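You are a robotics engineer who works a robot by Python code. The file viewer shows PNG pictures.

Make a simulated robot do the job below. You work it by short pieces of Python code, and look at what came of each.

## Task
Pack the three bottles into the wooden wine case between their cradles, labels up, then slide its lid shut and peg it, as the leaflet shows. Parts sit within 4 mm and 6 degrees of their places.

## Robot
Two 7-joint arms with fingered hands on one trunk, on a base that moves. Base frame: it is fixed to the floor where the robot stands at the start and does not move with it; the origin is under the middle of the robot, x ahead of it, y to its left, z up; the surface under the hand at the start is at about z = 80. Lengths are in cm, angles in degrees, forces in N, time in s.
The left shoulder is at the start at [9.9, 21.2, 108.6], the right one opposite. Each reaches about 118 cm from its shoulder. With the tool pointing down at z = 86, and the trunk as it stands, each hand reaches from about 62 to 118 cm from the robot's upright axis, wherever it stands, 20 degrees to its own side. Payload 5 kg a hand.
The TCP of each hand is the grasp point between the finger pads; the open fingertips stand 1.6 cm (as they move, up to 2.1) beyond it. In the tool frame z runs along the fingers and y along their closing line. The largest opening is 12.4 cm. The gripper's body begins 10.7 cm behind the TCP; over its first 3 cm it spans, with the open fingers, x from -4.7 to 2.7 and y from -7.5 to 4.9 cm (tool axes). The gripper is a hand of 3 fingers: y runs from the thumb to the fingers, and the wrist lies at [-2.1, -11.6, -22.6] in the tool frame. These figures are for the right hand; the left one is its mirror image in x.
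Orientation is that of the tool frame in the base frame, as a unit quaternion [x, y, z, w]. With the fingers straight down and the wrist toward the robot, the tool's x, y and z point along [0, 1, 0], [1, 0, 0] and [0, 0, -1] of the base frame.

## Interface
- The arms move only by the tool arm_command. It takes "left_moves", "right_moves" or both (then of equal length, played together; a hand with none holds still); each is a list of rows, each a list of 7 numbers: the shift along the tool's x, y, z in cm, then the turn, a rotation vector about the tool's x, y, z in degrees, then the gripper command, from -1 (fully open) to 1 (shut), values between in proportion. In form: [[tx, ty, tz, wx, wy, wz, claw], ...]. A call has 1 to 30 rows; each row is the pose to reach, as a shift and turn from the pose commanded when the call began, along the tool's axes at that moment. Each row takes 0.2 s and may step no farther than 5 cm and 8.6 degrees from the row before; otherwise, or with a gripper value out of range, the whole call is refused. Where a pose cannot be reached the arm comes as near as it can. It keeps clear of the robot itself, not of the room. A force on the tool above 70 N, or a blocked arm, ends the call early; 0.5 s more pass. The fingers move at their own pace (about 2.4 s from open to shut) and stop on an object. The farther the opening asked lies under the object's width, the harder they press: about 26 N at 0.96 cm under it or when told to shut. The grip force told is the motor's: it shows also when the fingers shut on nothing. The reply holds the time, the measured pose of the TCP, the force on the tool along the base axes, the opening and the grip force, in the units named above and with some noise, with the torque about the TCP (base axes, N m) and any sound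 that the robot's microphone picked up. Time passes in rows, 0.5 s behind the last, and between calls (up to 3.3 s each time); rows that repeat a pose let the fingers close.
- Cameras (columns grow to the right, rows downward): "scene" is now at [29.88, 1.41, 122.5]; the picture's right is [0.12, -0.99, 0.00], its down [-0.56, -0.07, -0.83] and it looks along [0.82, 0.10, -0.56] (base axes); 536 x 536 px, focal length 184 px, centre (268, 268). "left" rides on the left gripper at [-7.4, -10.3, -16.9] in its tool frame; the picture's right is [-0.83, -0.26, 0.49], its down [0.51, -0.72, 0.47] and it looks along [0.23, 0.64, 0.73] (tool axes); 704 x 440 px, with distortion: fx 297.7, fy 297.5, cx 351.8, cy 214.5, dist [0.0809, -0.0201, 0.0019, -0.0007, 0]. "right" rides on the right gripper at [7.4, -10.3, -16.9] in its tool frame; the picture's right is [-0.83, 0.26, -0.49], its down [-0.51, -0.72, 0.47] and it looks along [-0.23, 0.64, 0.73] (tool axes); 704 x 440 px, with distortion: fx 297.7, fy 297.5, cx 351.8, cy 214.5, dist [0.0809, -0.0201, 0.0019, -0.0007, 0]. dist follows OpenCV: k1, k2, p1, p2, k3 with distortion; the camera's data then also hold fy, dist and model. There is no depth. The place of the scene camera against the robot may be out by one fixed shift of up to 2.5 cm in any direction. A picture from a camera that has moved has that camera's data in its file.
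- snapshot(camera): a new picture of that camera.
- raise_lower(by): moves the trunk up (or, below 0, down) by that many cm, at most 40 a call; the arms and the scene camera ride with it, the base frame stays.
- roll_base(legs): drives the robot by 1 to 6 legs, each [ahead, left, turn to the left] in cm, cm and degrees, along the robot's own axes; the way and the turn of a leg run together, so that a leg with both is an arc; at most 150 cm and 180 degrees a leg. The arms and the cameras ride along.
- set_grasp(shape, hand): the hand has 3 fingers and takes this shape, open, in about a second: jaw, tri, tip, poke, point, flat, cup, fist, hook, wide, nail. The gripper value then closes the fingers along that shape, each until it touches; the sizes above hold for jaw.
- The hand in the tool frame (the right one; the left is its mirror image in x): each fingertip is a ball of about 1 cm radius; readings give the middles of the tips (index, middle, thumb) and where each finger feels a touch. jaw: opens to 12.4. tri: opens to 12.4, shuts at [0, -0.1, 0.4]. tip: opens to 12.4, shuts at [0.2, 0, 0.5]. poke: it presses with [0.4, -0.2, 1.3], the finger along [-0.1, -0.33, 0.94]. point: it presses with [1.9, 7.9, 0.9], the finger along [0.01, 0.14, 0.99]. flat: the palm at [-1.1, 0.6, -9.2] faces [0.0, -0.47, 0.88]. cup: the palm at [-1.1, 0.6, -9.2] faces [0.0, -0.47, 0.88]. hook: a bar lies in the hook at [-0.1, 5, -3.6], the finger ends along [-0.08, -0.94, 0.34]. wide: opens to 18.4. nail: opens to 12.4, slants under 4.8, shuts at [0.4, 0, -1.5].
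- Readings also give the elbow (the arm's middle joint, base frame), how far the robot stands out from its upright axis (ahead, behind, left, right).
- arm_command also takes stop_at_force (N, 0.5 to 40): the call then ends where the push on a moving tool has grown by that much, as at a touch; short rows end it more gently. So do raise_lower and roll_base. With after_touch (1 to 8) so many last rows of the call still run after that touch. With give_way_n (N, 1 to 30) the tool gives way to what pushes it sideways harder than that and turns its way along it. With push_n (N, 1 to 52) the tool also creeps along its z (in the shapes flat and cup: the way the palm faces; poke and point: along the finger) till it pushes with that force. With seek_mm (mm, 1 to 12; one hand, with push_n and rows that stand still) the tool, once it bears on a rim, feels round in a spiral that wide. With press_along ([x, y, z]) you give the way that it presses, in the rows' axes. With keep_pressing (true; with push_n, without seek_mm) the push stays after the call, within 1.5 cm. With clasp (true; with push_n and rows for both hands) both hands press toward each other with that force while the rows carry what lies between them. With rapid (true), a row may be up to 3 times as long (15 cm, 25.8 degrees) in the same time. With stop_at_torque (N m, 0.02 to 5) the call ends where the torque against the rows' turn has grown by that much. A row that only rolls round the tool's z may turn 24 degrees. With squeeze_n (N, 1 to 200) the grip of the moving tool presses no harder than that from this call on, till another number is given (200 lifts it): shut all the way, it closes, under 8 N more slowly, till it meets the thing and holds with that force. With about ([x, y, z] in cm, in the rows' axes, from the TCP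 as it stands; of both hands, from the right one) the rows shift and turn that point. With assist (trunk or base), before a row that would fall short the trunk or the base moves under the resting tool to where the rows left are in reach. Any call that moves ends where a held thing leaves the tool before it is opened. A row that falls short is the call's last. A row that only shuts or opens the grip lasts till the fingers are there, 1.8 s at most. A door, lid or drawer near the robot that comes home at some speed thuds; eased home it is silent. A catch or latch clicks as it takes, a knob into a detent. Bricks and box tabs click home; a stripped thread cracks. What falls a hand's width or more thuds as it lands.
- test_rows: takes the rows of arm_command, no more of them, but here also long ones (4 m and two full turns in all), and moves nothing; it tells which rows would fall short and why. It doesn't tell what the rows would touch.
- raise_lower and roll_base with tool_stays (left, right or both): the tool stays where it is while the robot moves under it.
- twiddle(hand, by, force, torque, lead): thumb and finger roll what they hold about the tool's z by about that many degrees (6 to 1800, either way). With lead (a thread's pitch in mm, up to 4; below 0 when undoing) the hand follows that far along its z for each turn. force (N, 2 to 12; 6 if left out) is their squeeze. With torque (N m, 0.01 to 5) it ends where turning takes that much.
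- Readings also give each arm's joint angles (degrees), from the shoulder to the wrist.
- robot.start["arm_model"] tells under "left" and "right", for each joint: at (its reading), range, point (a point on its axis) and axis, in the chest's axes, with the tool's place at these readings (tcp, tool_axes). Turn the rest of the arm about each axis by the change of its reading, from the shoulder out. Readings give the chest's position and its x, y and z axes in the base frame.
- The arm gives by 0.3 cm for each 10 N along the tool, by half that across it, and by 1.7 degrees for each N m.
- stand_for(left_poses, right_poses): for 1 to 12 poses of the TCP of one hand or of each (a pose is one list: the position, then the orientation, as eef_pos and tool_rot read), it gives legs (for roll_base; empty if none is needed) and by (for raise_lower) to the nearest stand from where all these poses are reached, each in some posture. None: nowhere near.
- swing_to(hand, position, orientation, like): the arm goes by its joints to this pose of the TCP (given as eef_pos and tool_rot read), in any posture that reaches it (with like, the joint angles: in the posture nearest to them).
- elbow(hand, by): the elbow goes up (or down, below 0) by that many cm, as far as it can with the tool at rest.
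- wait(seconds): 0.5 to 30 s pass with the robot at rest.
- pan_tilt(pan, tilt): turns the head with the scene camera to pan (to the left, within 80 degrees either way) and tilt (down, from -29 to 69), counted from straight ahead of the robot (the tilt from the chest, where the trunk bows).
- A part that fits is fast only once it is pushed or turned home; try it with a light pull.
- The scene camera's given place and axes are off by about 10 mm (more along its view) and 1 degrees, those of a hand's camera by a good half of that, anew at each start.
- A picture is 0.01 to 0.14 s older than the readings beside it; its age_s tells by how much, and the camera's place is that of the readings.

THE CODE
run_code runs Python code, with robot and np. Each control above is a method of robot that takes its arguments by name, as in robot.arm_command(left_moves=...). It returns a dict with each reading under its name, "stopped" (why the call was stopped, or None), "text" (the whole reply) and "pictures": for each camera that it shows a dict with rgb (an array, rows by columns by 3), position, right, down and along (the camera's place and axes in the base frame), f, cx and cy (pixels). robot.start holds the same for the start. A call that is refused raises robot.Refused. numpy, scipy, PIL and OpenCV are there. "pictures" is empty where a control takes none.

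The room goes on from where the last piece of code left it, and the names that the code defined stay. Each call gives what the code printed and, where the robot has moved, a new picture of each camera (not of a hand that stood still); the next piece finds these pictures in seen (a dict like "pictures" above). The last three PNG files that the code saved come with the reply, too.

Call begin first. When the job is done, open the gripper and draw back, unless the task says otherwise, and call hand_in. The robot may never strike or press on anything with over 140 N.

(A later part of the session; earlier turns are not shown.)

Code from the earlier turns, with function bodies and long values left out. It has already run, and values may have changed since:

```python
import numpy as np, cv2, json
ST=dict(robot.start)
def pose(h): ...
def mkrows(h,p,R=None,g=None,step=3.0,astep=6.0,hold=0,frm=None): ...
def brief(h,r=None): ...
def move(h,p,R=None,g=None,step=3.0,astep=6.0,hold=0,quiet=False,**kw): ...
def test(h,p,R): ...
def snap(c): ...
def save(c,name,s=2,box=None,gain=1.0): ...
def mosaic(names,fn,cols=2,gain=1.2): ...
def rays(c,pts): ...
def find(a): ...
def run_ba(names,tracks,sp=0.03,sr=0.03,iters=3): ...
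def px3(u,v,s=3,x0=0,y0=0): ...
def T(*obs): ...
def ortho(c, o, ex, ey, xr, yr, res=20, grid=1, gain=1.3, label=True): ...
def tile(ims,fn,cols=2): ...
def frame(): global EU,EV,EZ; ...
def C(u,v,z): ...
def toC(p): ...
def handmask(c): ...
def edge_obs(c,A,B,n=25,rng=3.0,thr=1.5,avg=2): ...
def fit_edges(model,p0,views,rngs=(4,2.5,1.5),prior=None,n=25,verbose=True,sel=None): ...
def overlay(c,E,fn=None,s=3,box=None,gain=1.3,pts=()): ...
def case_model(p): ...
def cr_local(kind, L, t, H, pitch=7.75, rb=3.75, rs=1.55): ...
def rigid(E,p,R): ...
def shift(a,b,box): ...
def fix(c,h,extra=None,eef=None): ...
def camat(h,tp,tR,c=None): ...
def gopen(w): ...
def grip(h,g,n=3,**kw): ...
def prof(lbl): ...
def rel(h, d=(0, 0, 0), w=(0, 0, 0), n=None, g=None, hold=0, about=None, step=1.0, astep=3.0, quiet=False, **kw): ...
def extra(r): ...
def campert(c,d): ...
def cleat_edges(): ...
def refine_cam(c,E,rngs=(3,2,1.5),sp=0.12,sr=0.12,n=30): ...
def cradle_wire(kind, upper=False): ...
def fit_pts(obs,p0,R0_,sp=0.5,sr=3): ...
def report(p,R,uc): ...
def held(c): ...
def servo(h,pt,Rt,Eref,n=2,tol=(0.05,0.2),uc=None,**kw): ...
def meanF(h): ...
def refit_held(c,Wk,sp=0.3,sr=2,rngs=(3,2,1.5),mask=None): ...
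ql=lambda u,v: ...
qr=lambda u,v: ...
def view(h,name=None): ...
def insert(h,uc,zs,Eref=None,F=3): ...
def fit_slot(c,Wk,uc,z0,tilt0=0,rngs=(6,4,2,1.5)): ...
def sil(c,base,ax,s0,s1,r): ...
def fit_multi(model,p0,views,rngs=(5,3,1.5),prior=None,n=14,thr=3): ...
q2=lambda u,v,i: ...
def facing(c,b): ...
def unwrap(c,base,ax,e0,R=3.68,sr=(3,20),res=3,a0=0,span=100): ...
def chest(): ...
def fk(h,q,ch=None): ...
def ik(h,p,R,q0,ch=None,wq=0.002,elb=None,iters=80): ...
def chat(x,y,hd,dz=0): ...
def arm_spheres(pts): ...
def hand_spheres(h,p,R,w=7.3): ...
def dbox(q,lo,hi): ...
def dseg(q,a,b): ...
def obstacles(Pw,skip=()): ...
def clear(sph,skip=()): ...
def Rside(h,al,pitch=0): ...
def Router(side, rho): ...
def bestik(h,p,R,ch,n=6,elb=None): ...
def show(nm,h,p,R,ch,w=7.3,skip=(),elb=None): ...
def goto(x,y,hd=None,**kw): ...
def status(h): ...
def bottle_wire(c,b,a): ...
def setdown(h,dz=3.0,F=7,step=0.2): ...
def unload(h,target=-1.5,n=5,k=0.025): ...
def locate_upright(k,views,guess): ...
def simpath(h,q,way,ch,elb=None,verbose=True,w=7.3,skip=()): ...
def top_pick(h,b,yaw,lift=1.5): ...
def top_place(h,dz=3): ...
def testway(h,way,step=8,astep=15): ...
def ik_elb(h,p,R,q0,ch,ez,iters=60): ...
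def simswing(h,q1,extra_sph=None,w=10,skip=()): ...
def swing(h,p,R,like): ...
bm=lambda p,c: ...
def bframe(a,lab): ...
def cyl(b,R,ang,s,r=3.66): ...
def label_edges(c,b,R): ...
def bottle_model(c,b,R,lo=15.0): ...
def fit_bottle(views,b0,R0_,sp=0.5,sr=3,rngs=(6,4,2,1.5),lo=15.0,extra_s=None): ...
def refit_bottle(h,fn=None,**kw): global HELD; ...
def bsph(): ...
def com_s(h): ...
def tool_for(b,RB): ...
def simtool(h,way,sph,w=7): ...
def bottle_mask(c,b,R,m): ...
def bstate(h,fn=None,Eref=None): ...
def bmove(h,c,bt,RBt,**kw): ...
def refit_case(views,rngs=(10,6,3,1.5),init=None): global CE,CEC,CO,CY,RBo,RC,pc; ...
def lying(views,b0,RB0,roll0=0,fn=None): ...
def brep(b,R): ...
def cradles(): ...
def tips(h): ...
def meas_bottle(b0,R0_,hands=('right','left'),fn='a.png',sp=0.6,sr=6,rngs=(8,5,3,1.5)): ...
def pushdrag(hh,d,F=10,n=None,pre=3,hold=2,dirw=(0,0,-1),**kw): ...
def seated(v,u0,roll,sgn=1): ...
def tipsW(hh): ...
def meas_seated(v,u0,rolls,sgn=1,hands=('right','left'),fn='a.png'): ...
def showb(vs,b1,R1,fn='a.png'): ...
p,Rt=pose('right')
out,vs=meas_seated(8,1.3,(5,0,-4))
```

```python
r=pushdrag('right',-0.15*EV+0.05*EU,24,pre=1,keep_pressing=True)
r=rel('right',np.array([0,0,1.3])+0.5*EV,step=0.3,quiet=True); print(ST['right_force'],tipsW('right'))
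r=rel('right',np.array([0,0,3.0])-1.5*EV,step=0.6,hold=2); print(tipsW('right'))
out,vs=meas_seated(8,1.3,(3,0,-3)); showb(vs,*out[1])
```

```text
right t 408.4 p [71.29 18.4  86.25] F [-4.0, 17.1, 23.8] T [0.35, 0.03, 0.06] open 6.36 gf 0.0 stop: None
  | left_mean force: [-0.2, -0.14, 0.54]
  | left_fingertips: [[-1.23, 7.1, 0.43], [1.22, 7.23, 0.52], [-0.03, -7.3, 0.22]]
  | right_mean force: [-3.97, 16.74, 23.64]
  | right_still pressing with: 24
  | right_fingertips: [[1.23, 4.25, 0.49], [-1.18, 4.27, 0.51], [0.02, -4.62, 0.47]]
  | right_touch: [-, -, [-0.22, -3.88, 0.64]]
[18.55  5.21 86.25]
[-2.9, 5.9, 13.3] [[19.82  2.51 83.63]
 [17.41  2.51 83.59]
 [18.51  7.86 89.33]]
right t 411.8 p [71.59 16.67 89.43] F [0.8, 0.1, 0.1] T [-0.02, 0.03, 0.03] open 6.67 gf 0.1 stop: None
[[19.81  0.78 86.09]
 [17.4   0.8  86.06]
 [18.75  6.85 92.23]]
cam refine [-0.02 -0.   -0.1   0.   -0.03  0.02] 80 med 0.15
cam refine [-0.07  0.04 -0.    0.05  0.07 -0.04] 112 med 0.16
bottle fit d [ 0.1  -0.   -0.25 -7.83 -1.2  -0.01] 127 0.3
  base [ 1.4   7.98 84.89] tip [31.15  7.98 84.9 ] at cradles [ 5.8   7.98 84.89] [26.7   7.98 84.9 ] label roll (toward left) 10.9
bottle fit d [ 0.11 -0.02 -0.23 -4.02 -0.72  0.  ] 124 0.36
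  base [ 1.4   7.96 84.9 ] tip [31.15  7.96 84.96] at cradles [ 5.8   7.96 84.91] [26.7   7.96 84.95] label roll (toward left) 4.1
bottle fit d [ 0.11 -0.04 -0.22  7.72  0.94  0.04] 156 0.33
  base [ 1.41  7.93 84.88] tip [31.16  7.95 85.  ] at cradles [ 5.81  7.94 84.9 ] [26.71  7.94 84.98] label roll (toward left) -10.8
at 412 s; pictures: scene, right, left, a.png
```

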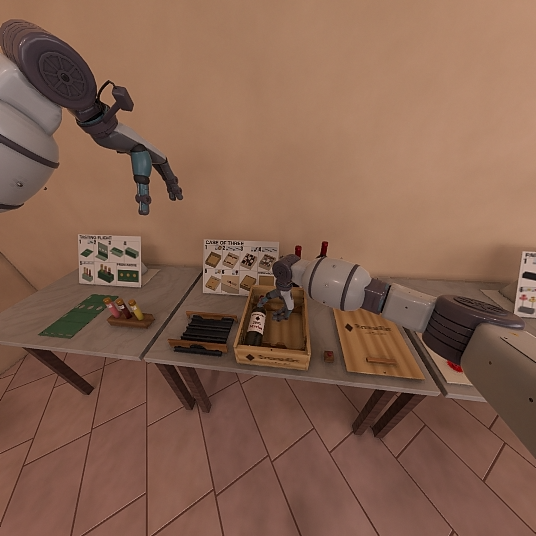

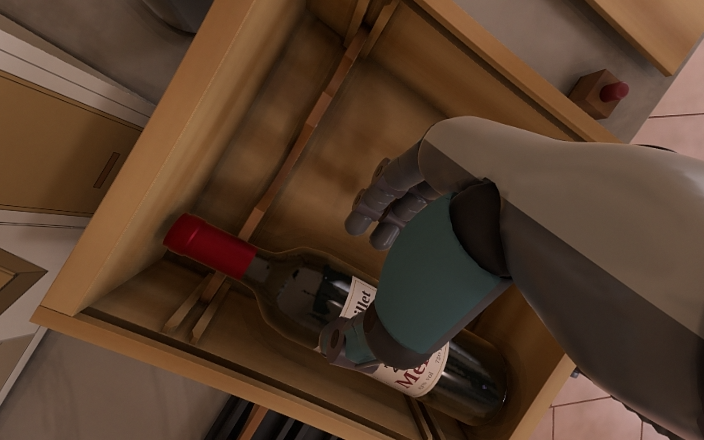

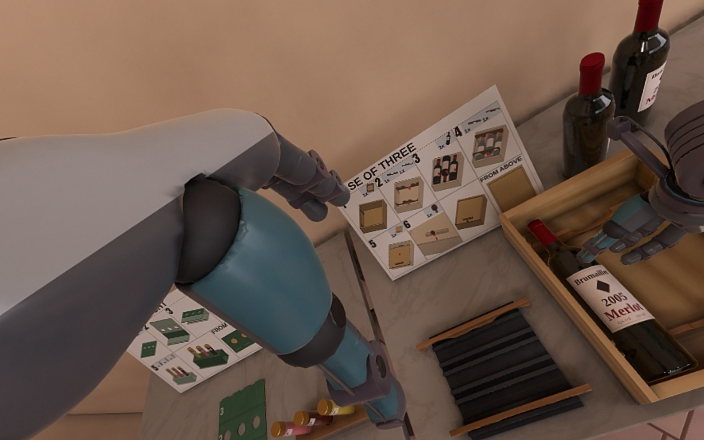

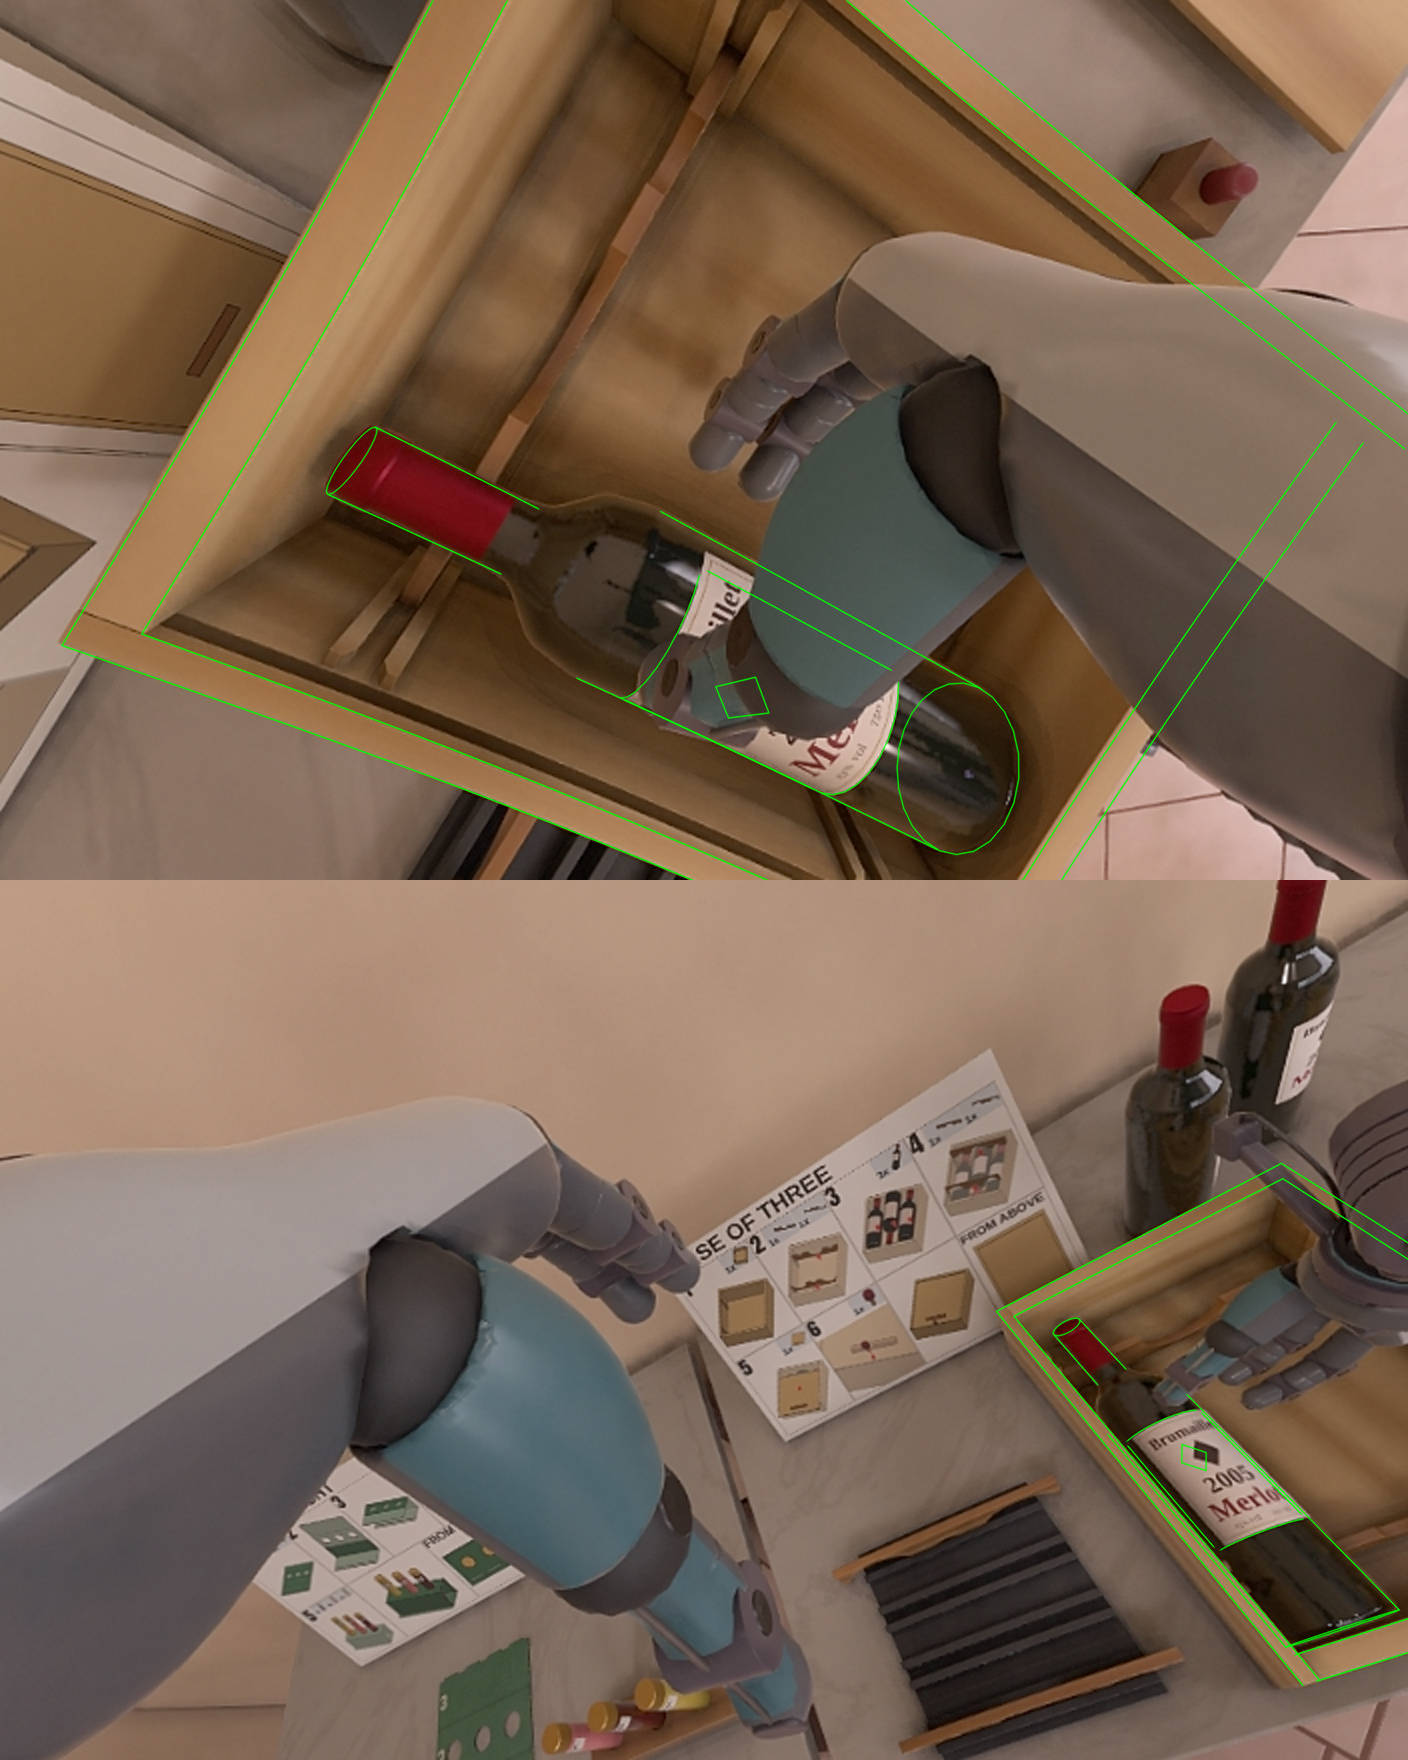

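```python
for roll in (-8,-12,-16):
    b1,R1=fit_bottle(vs,*seated(8,1.4,roll),sp=0.2,sr=3,rngs=(4,3,2,1.5),lo=3); brep(b1,R1)
r=rel('right',1.6*EV+[0,0,-1.6],step=0.6,hold=1); print(tipsW('right'))
r=rel('right',[0,0,-2.0],step=0.2,stop_at_force=5); print(tipsW('right'))
r=pushdrag('right',0.4*EV,20,pre=8,keep_pressing=True); print(tipsW('right'))
out,vs=meas_seated(8,1.4,(-11,-6,-1)); showb(vs,*out[1])
```

```text
bottle fit d [ 0.01 -0.05 -0.23  3.08  0.27  0.02] 152 0.31
  base [ 1.41  7.95 84.88] tip [31.15  7.95 84.98] at cradles [ 5.81  7.95 84.9 ] [26.7   7.95 84.97] label roll (toward left) -11.1
bottle fit d [ 0.01 -0.05 -0.23 -0.71 -0.23  0.04] 153 0.29
  base [ 1.4   7.95 84.89] tip [31.15  7.97 84.96] at cradles [ 5.8   7.95 84.9 ] [26.7   7.96 84.95] label roll (toward left) -11.3
bottle fit d [ 0.01 -0.04 -0.24 -4.39 -0.76  0.02] 150 0.26
  base [ 1.4   7.96 84.89] tip [31.15  7.97 84.94] at cradles [ 5.8   7.96 84.9 ] [26.7   7.97 84.93] label roll (toward left) -11.6
right t 413.1 p [71.38 18.11 87.9 ] F [-0.3, -0.6, -0.3] T [0.0, 0.01, -0.02] open 6.67 gf 0.1 stop: None
[[19.82  2.24 84.56]
 [17.41  2.25 84.53]
 [18.75  8.3  90.7 ]]
right t 415.6 p [71.51 18.24 86.27] F [0.9, -0.4, 3.8] T [0.14, 0.04, -0.03] open 6.82 gf 0.0 stop: stopped in row 10 (right hand): the force on the tool changed by as much as was asked; the commanded pose now lies on the row's line, as far along as the tool got
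[[19.97  2.36 82.92]
 [17.56  2.37 82.89]
 [18.79  8.56 89.26]]
right t 419.0 p [71.32 18.6  86.35] F [-0.4, -1.4, 23.3] T [0.78, 0.1, 0.01] open 6.62 gf 0.1 stop: None
  | left_mean force: [0.1, -0.06, -0.04]
  | left_fingertips: [[-1.23, 7.1, 0.43], [1.22, 7.23, 0.52], [-0.03, -7.3, 0.22]]
  | right_mean force: [1.21, -2.04, 22.74]
  | right_still pressing with: 20
  | right_fingertips: [[1.23, 4.25, 0.49], [-1.18, 4.27, 0.51], [0.07, -4.37, 0.41]]
  | right_touch: [-, -, [-0.01, -3.8, 0.78]]
[18.61  5.41 86.35]
[[19.86  2.83 82.94]
 [17.45  2.84 82.89]
 [18.68  8.71 89.24]]
cam refine [-0.   -0.06 -0.04 -0.02 -0.   -0.  ] 57 med 0.14
cam refine [-0.03  0.04  0.02  0.04  0.02 -0.02] 103 med 0.14
bottle fit d [-0.07 -0.07 -0.13 -4.1   0.26  0.31] 139 0.24
  base [ 1.32  7.88 85.21] tip [31.07  8.02 84.75] at cradles [ 5.72  7.9  85.14] [26.62  8.   84.82] label roll (toward left) -7.0
bottle fit d [-0.07 -0.08 -0.12  0.66  0.97  0.27] 139 0.24
  base [ 1.32  7.88 85.21] tip [31.07  8.02 84.76] at cradles [ 5.72  7.9  85.14] [26.62  8.   84.83] label roll (toward left) -6.8
bottle fit d [-0.07 -0.08 -0.12  5.39  1.68  0.26] 137 0.23
  base [ 1.32  7.87 85.2 ] tip [31.07  8.02 84.76] at cradles [ 5.72  7.89 85.14] [26.62  8.   84.83] label roll (toward left) -6.6
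at 419 s; pictures: scene, right, a.png
```

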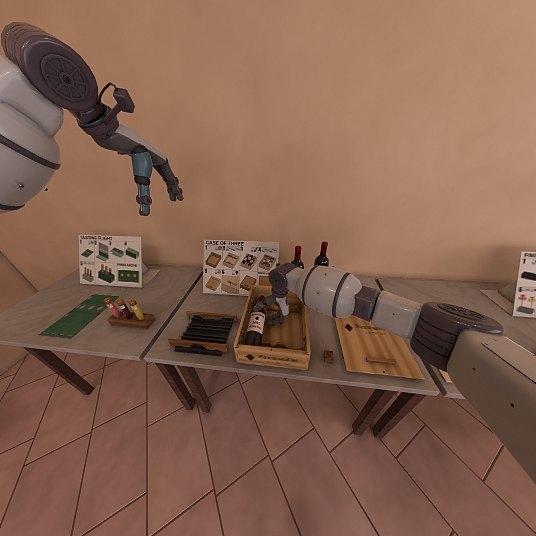

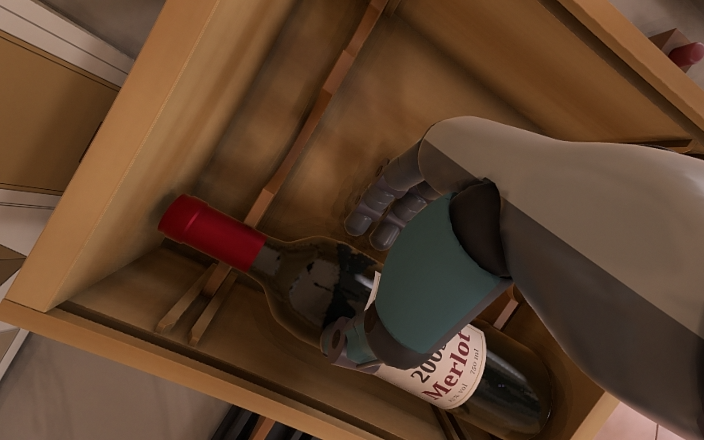

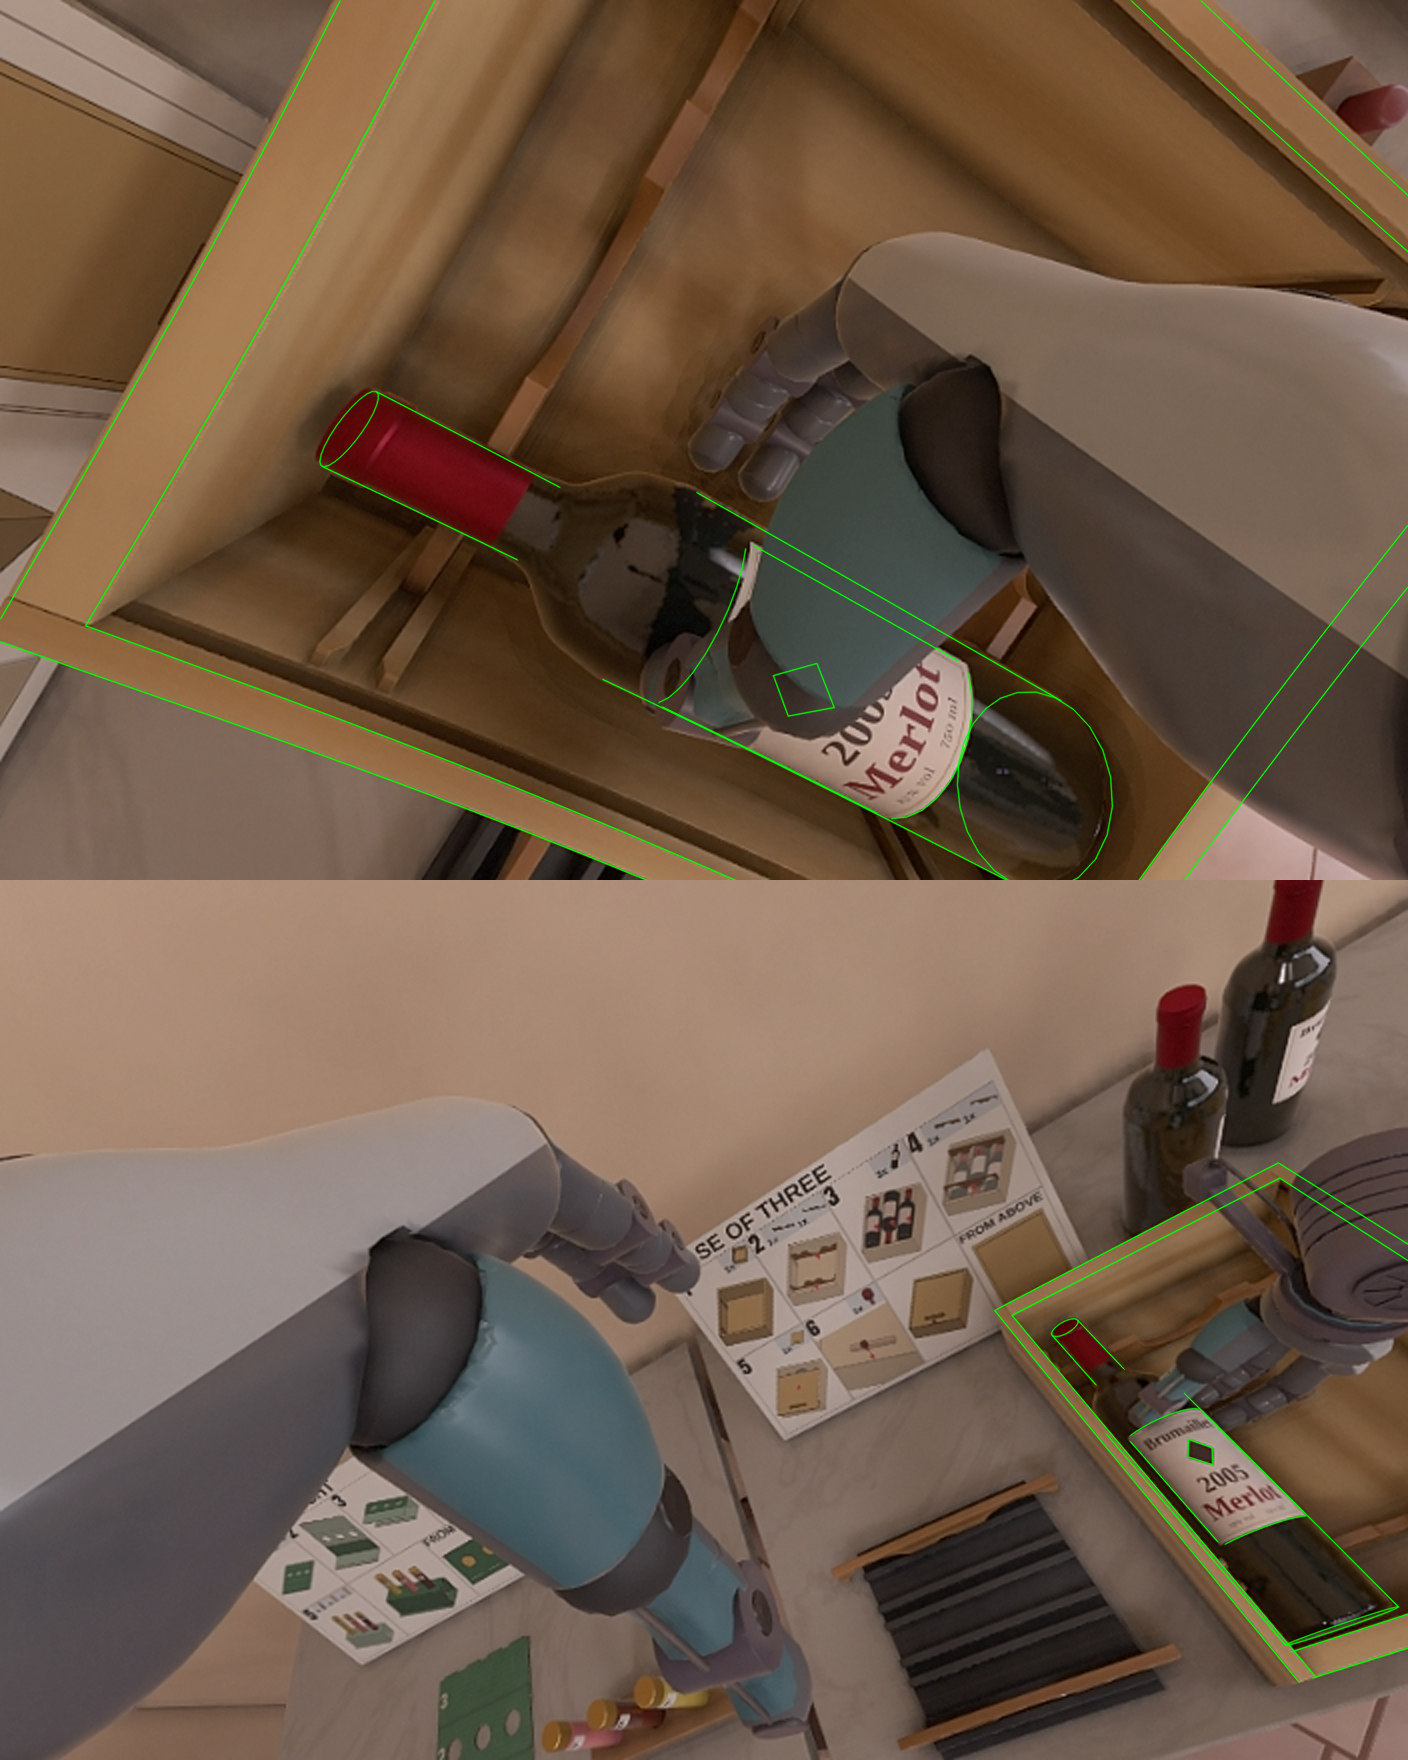

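```python
r=pushdrag('right',0.5*EV,20,pre=1,keep_pressing=True); print(tipsW('right'))
out,vs=meas_seated(8,1.4,(-6,-1,4)); showb(vs,*out[1])
```

```text
right t 421.1 p [71.44 19.12 86.41] F [0.5, -5.1, 18.3] T [0.61, 0.09, 0.03] open 6.51 gf 0.0 stop: None
  | left_mean force: [-0.33, 0.06, 0.3]
  | left_fingertips: [[-1.23, 7.1, 0.43], [1.22, 7.23, 0.52], [-0.03, -7.3, 0.22]]
  | right_mean force: [-0.25, -4.09, 19.92]
  | right_still pressing with: 20
  | right_fingertips: [[1.23, 4.25, 0.49], [-1.18, 4.27, 0.51], [0.04, -4.2, 0.33]]
  | right_touch: [-, -, [0.03, -3.6, 0.7]]
[18.81  5.9  86.41]
[[20.06  3.32 83.01]
 [17.65  3.32 82.96]
 [18.84  9.04 89.22]]
cam refine [ 0.01  0.07 -0.02  0.03 -0.01 -0.02] 38 med 0.11
cam refine [-0.06  0.03  0.02  0.04  0.05 -0.02] 109 med 0.14
bottle fit d [-0.01  0.18 -0.01  2.17 -0.03 -0.02] 150 0.28
  base [ 1.42  8.19 85.06] tip [31.17  8.18 85.25] at cradles [ 5.82  8.19 85.09] [26.72  8.18 85.22] label roll (toward left) -8.1
bottle fit d [-0.01  0.17 -0.02  6.68  0.64  0.06] 149 0.26
  base [ 1.42  8.16 85.06] tip [31.17  8.18 85.25] at cradles [ 5.82  8.16 85.08] [26.72  8.17 85.22] label roll (toward left) -7.7
bottle fit d [-0.01  0.16 -0.02 11.35  1.33  0.1 ] 149 0.3
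  base [ 1.42  8.14 85.05] tip [31.17  8.18 85.25] at cradles [ 5.82  8.15 85.08] [26.72  8.17 85.22] label roll (toward left) -7.4
at 422 s; pictures: scene, right, a.png
```

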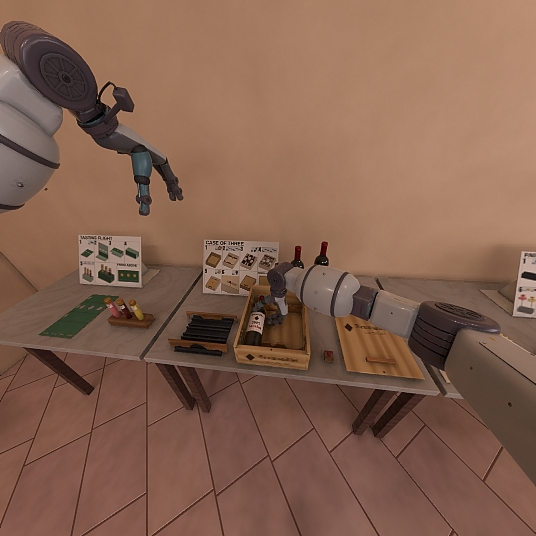

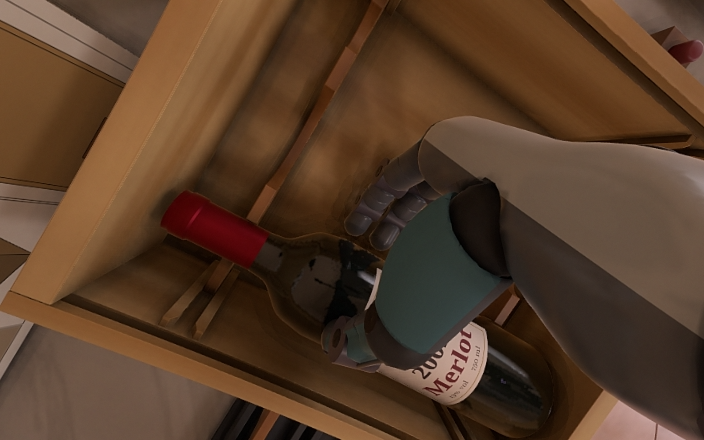

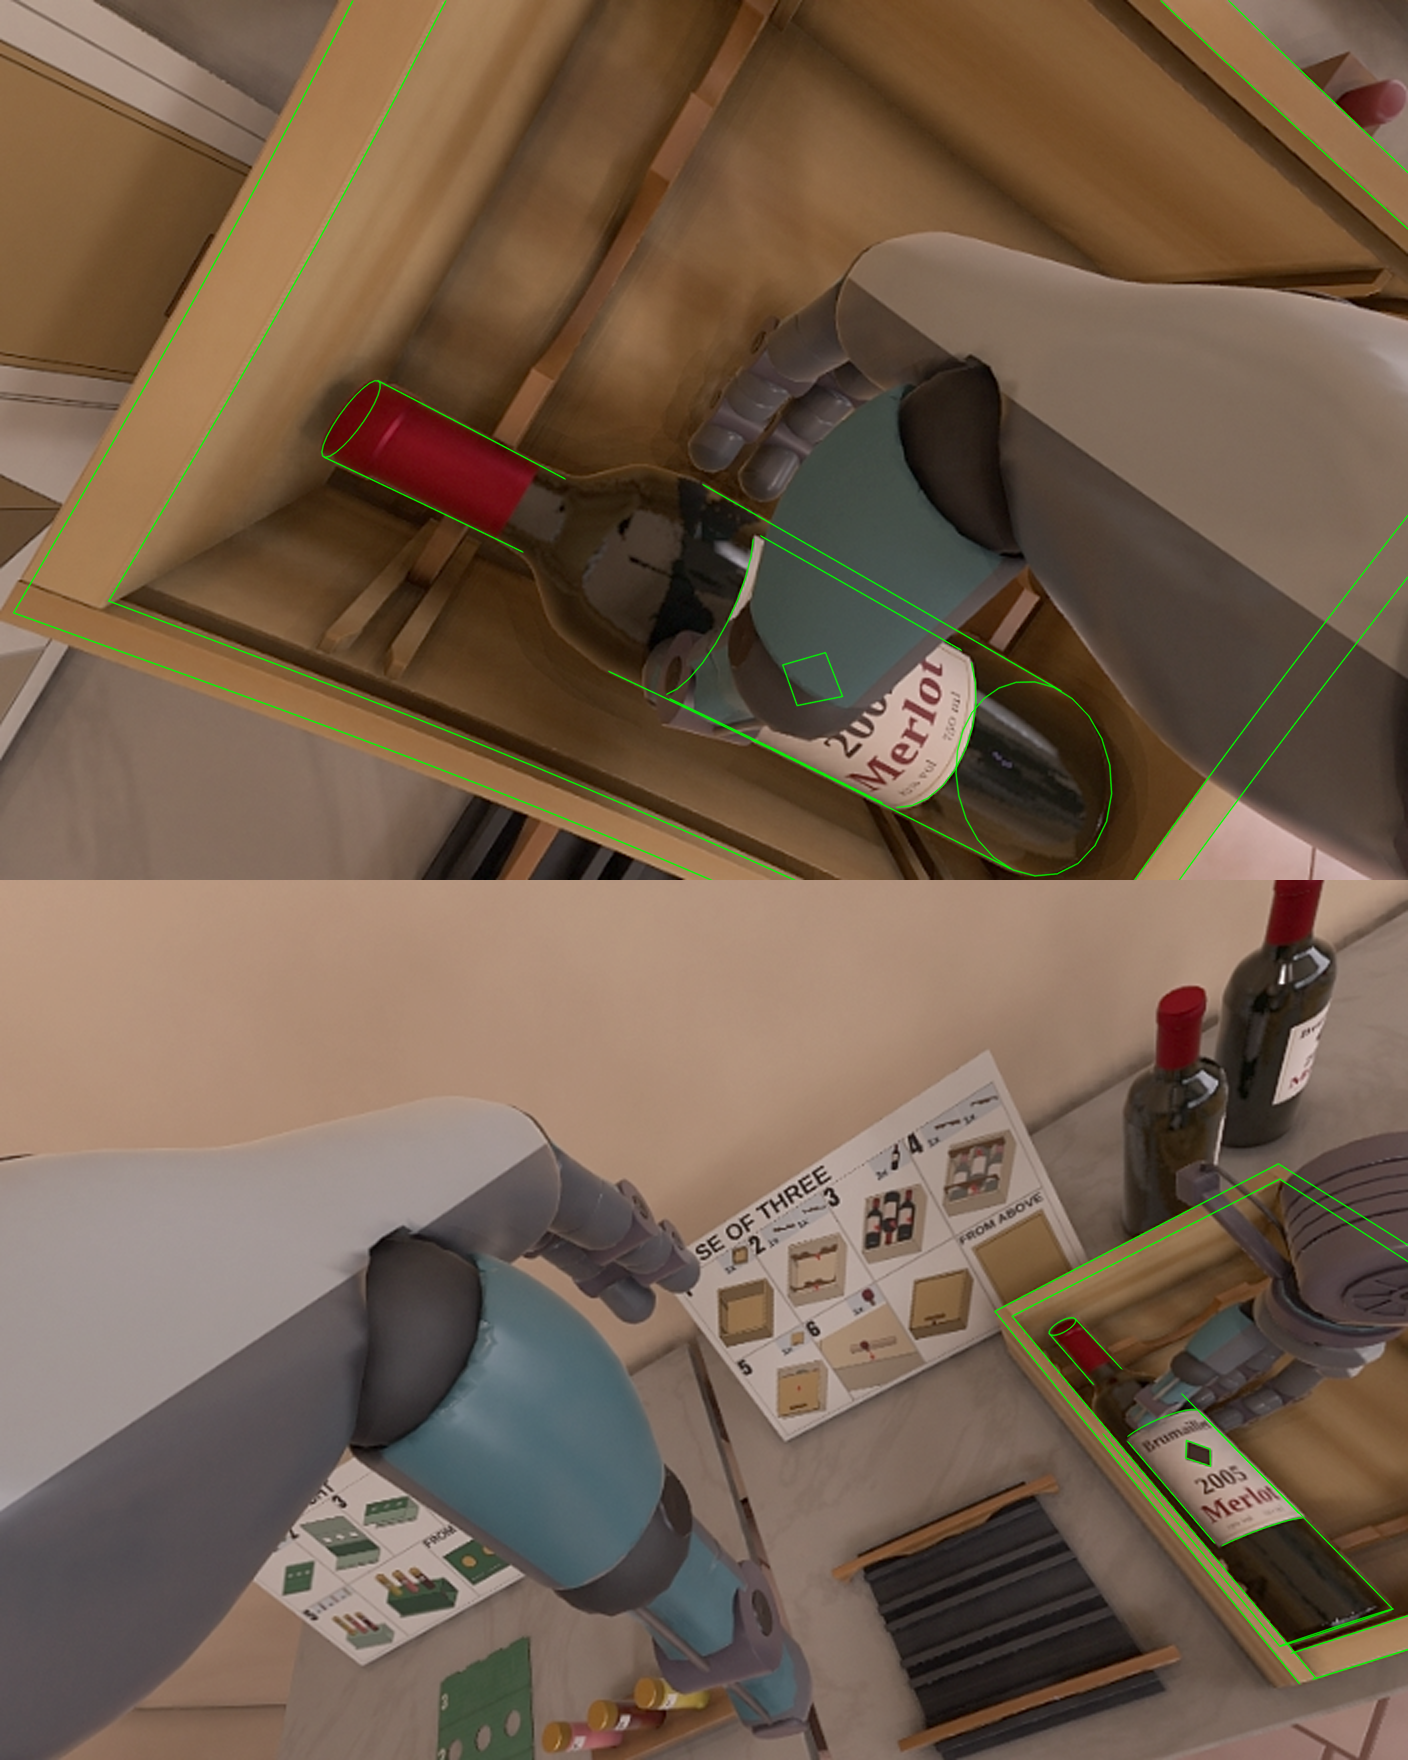

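```python
r=pushdrag('right',0.4*EV,21,pre=1,keep_pressing=True); print(tipsW('right'))
out,vs=meas_seated(8,1.4,(-6,-1,4)); showb(vs,*out[1])
```

```text
right t 423.5 p [71.2  19.48 85.61] F [-0.1, -0.1, 16.2] T [0.53, 0.09, -0.05] open 6.97 gf 0.1 stop: None
  | left_mean force: [0.11, -0.06, 0.0]
  | left_fingertips: [[-1.23, 7.1, 0.43], [1.22, 7.23, 0.52], [-0.03, -7.3, 0.22]]
  | right_mean force: [-0.01, -0.45, 15.98]
  | right_still pressing with: 21
  | right_fingertips: [[1.23, 4.25, 0.49], [-1.18, 4.27, 0.51], [0.19, -4.76, 0.4]]
  | right_touch: [-, -, [0.05, -4.01, 0.59]]
[18.63  6.29 85.61]
[[19.86  3.69 82.22]
 [17.45  3.7  82.18]
 [18.81  9.89 88.76]]
cam refine [ 0.05 -0.02 -0.1   0.01 -0.05 -0.  ] 53 med 0.19
cam refine [-0.04  0.02 -0.    0.03  0.04 -0.04] 114 med 0.17
bottle fit d [-0.01  0.19 -0.21 -2.04 -0.1  -0.16] 114 0.24
  base [ 1.42  8.22 84.99] tip [31.17  8.13 84.88] at cradles [ 5.82  8.21 84.97] [26.72  8.15 84.9 ] label roll (toward left) -4.0
bottle fit d [-0.03  0.19 -0.21 -4.35 -0.5  -0.18] 153 0.3
  base [ 1.4   8.23 84.97] tip [31.15  8.13 84.89] at cradles [ 5.8   8.21 84.96] [26.7   8.14 84.9 ] label roll (toward left) 3.4
bottle fit d [-0.03  0.18 -0.21  0.39  0.19 -0.18] 155 0.31
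  base [ 1.4   8.22 84.97] tip [31.15  8.13 84.9 ] at cradles [ 5.8   8.21 84.96] [26.7   8.14 84.91] label roll (toward left) 3.6
at 423 s; pictures: scene, right, a.png
```

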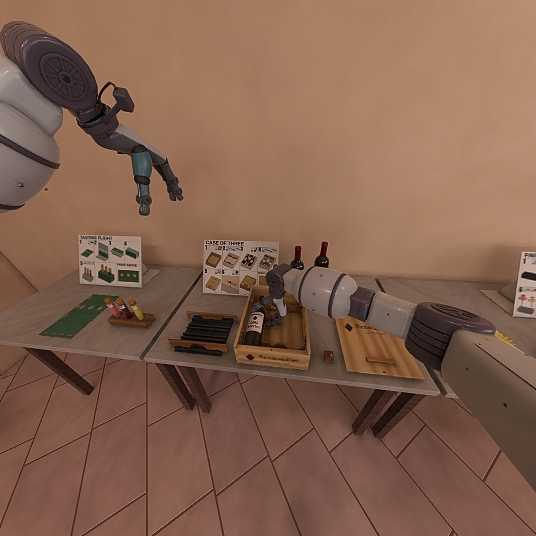

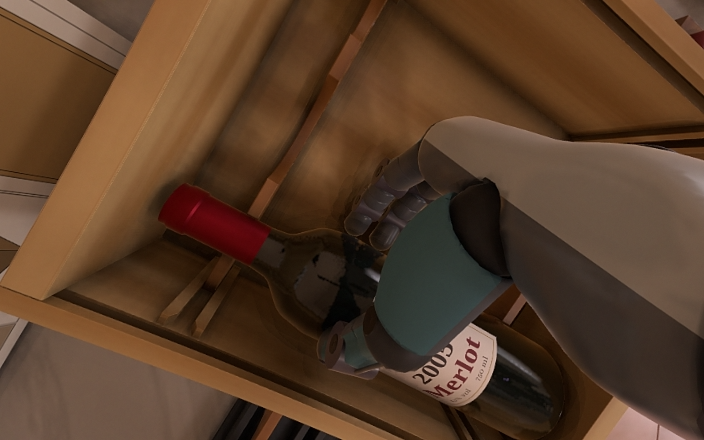

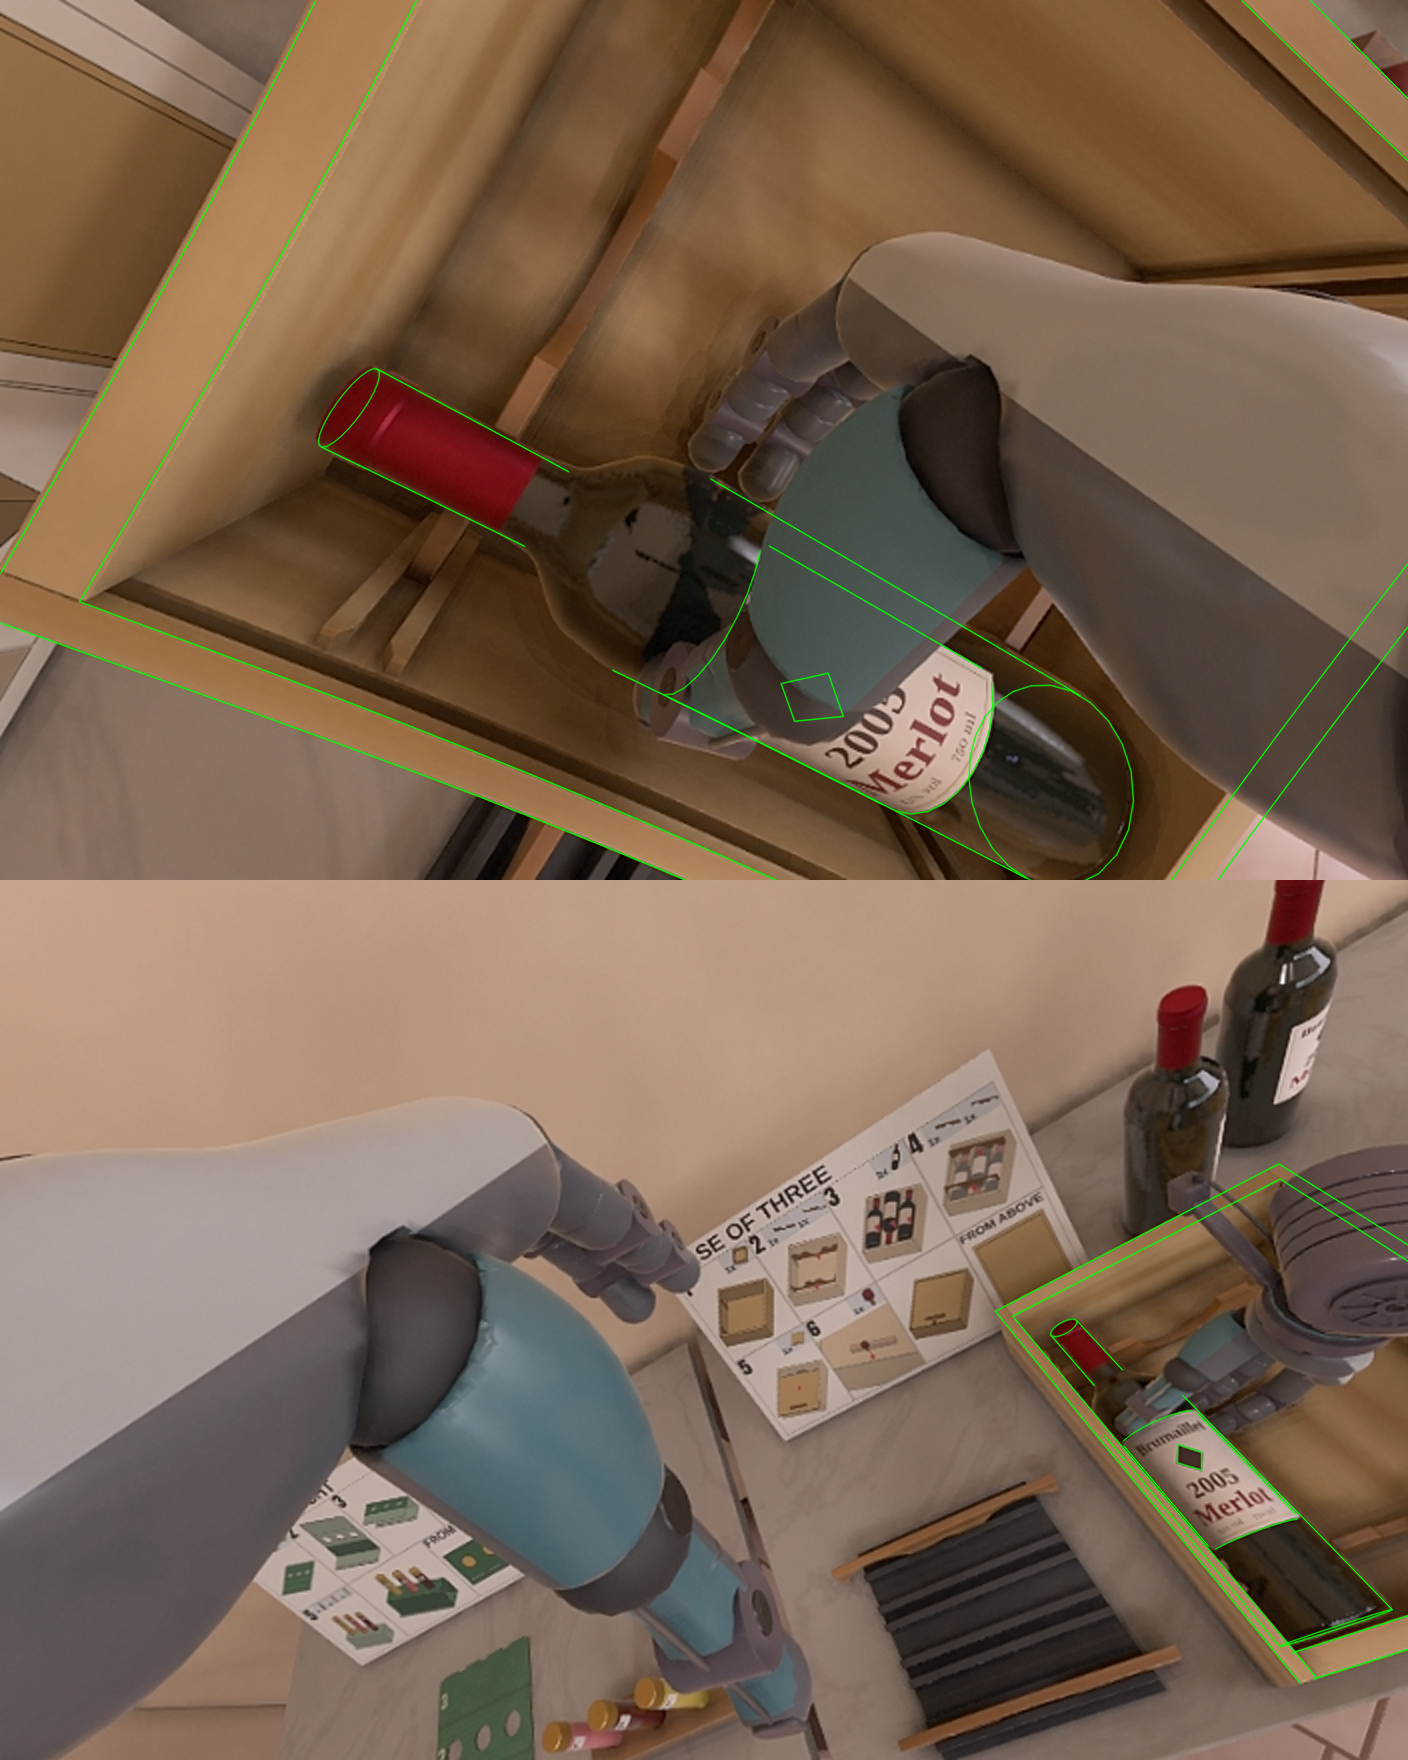

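```python
r=rel('right',np.array([0,0,2.5]),step=0.5,quiet=True); print(ST['right_force'],tipsW('right'))
r=rel('right',np.array([0,0,3.0])-6*EV,step=1.0,hold=2); print(tipsW('right'))
out,vs=meas_seated(8,1.4,(6,1,-4)); showb(vs,*out[1])
```

```text
[1.1, -1.5, -1.5] [[19.89  3.52 83.86]
 [17.44  3.54 83.84]
 [18.71  8.99 89.59]]
right t 427.2 p [72.12 13.6  90.3 ] F [0.2, -0.5, -0.6] T [0.01, 0.02, 0.0] open 6.6 gf 0.0 stop: None
[[19.92 -2.37 86.97]
 [17.41 -2.32 86.97]
 [18.62  3.8  93.11]]
cam refine [-0.02 -0.02 -0.08 -0.04  0.13 -0.02] 94 med 0.33
cam refine [-0.01  0.01 -0.03  0.03  0.03 -0.03] 123 med 0.1
bottle fit d [-0.07  0.12 -0.14  1.4   0.24 -0.16] 190 0.37
  base [ 1.35  8.16 85.01] tip [31.1   8.08 85.  ] at cradles [ 5.75  8.15 85.01] [26.65  8.09 85.  ] label roll (toward left) 4.6
bottle fit d [-0.07  0.12 -0.15 -3.41 -0.46 -0.15] 189 0.37
  base [ 1.35  8.16 85.01] tip [31.1   8.08 84.99] at cradles [ 5.75  8.15 85.01] [26.65  8.1  84.99] label roll (toward left) 4.4
bottle fit d [-0.07  0.13 -0.15 -8.23 -1.17 -0.14] 188 0.36
  base [ 1.35  8.17 85.02] tip [31.1   8.09 84.99] at cradles [ 5.75  8.15 85.01] [26.65  8.1  84.99] label roll (toward left) 4.3
at 427 s; pictures: scene, right, a.png
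```

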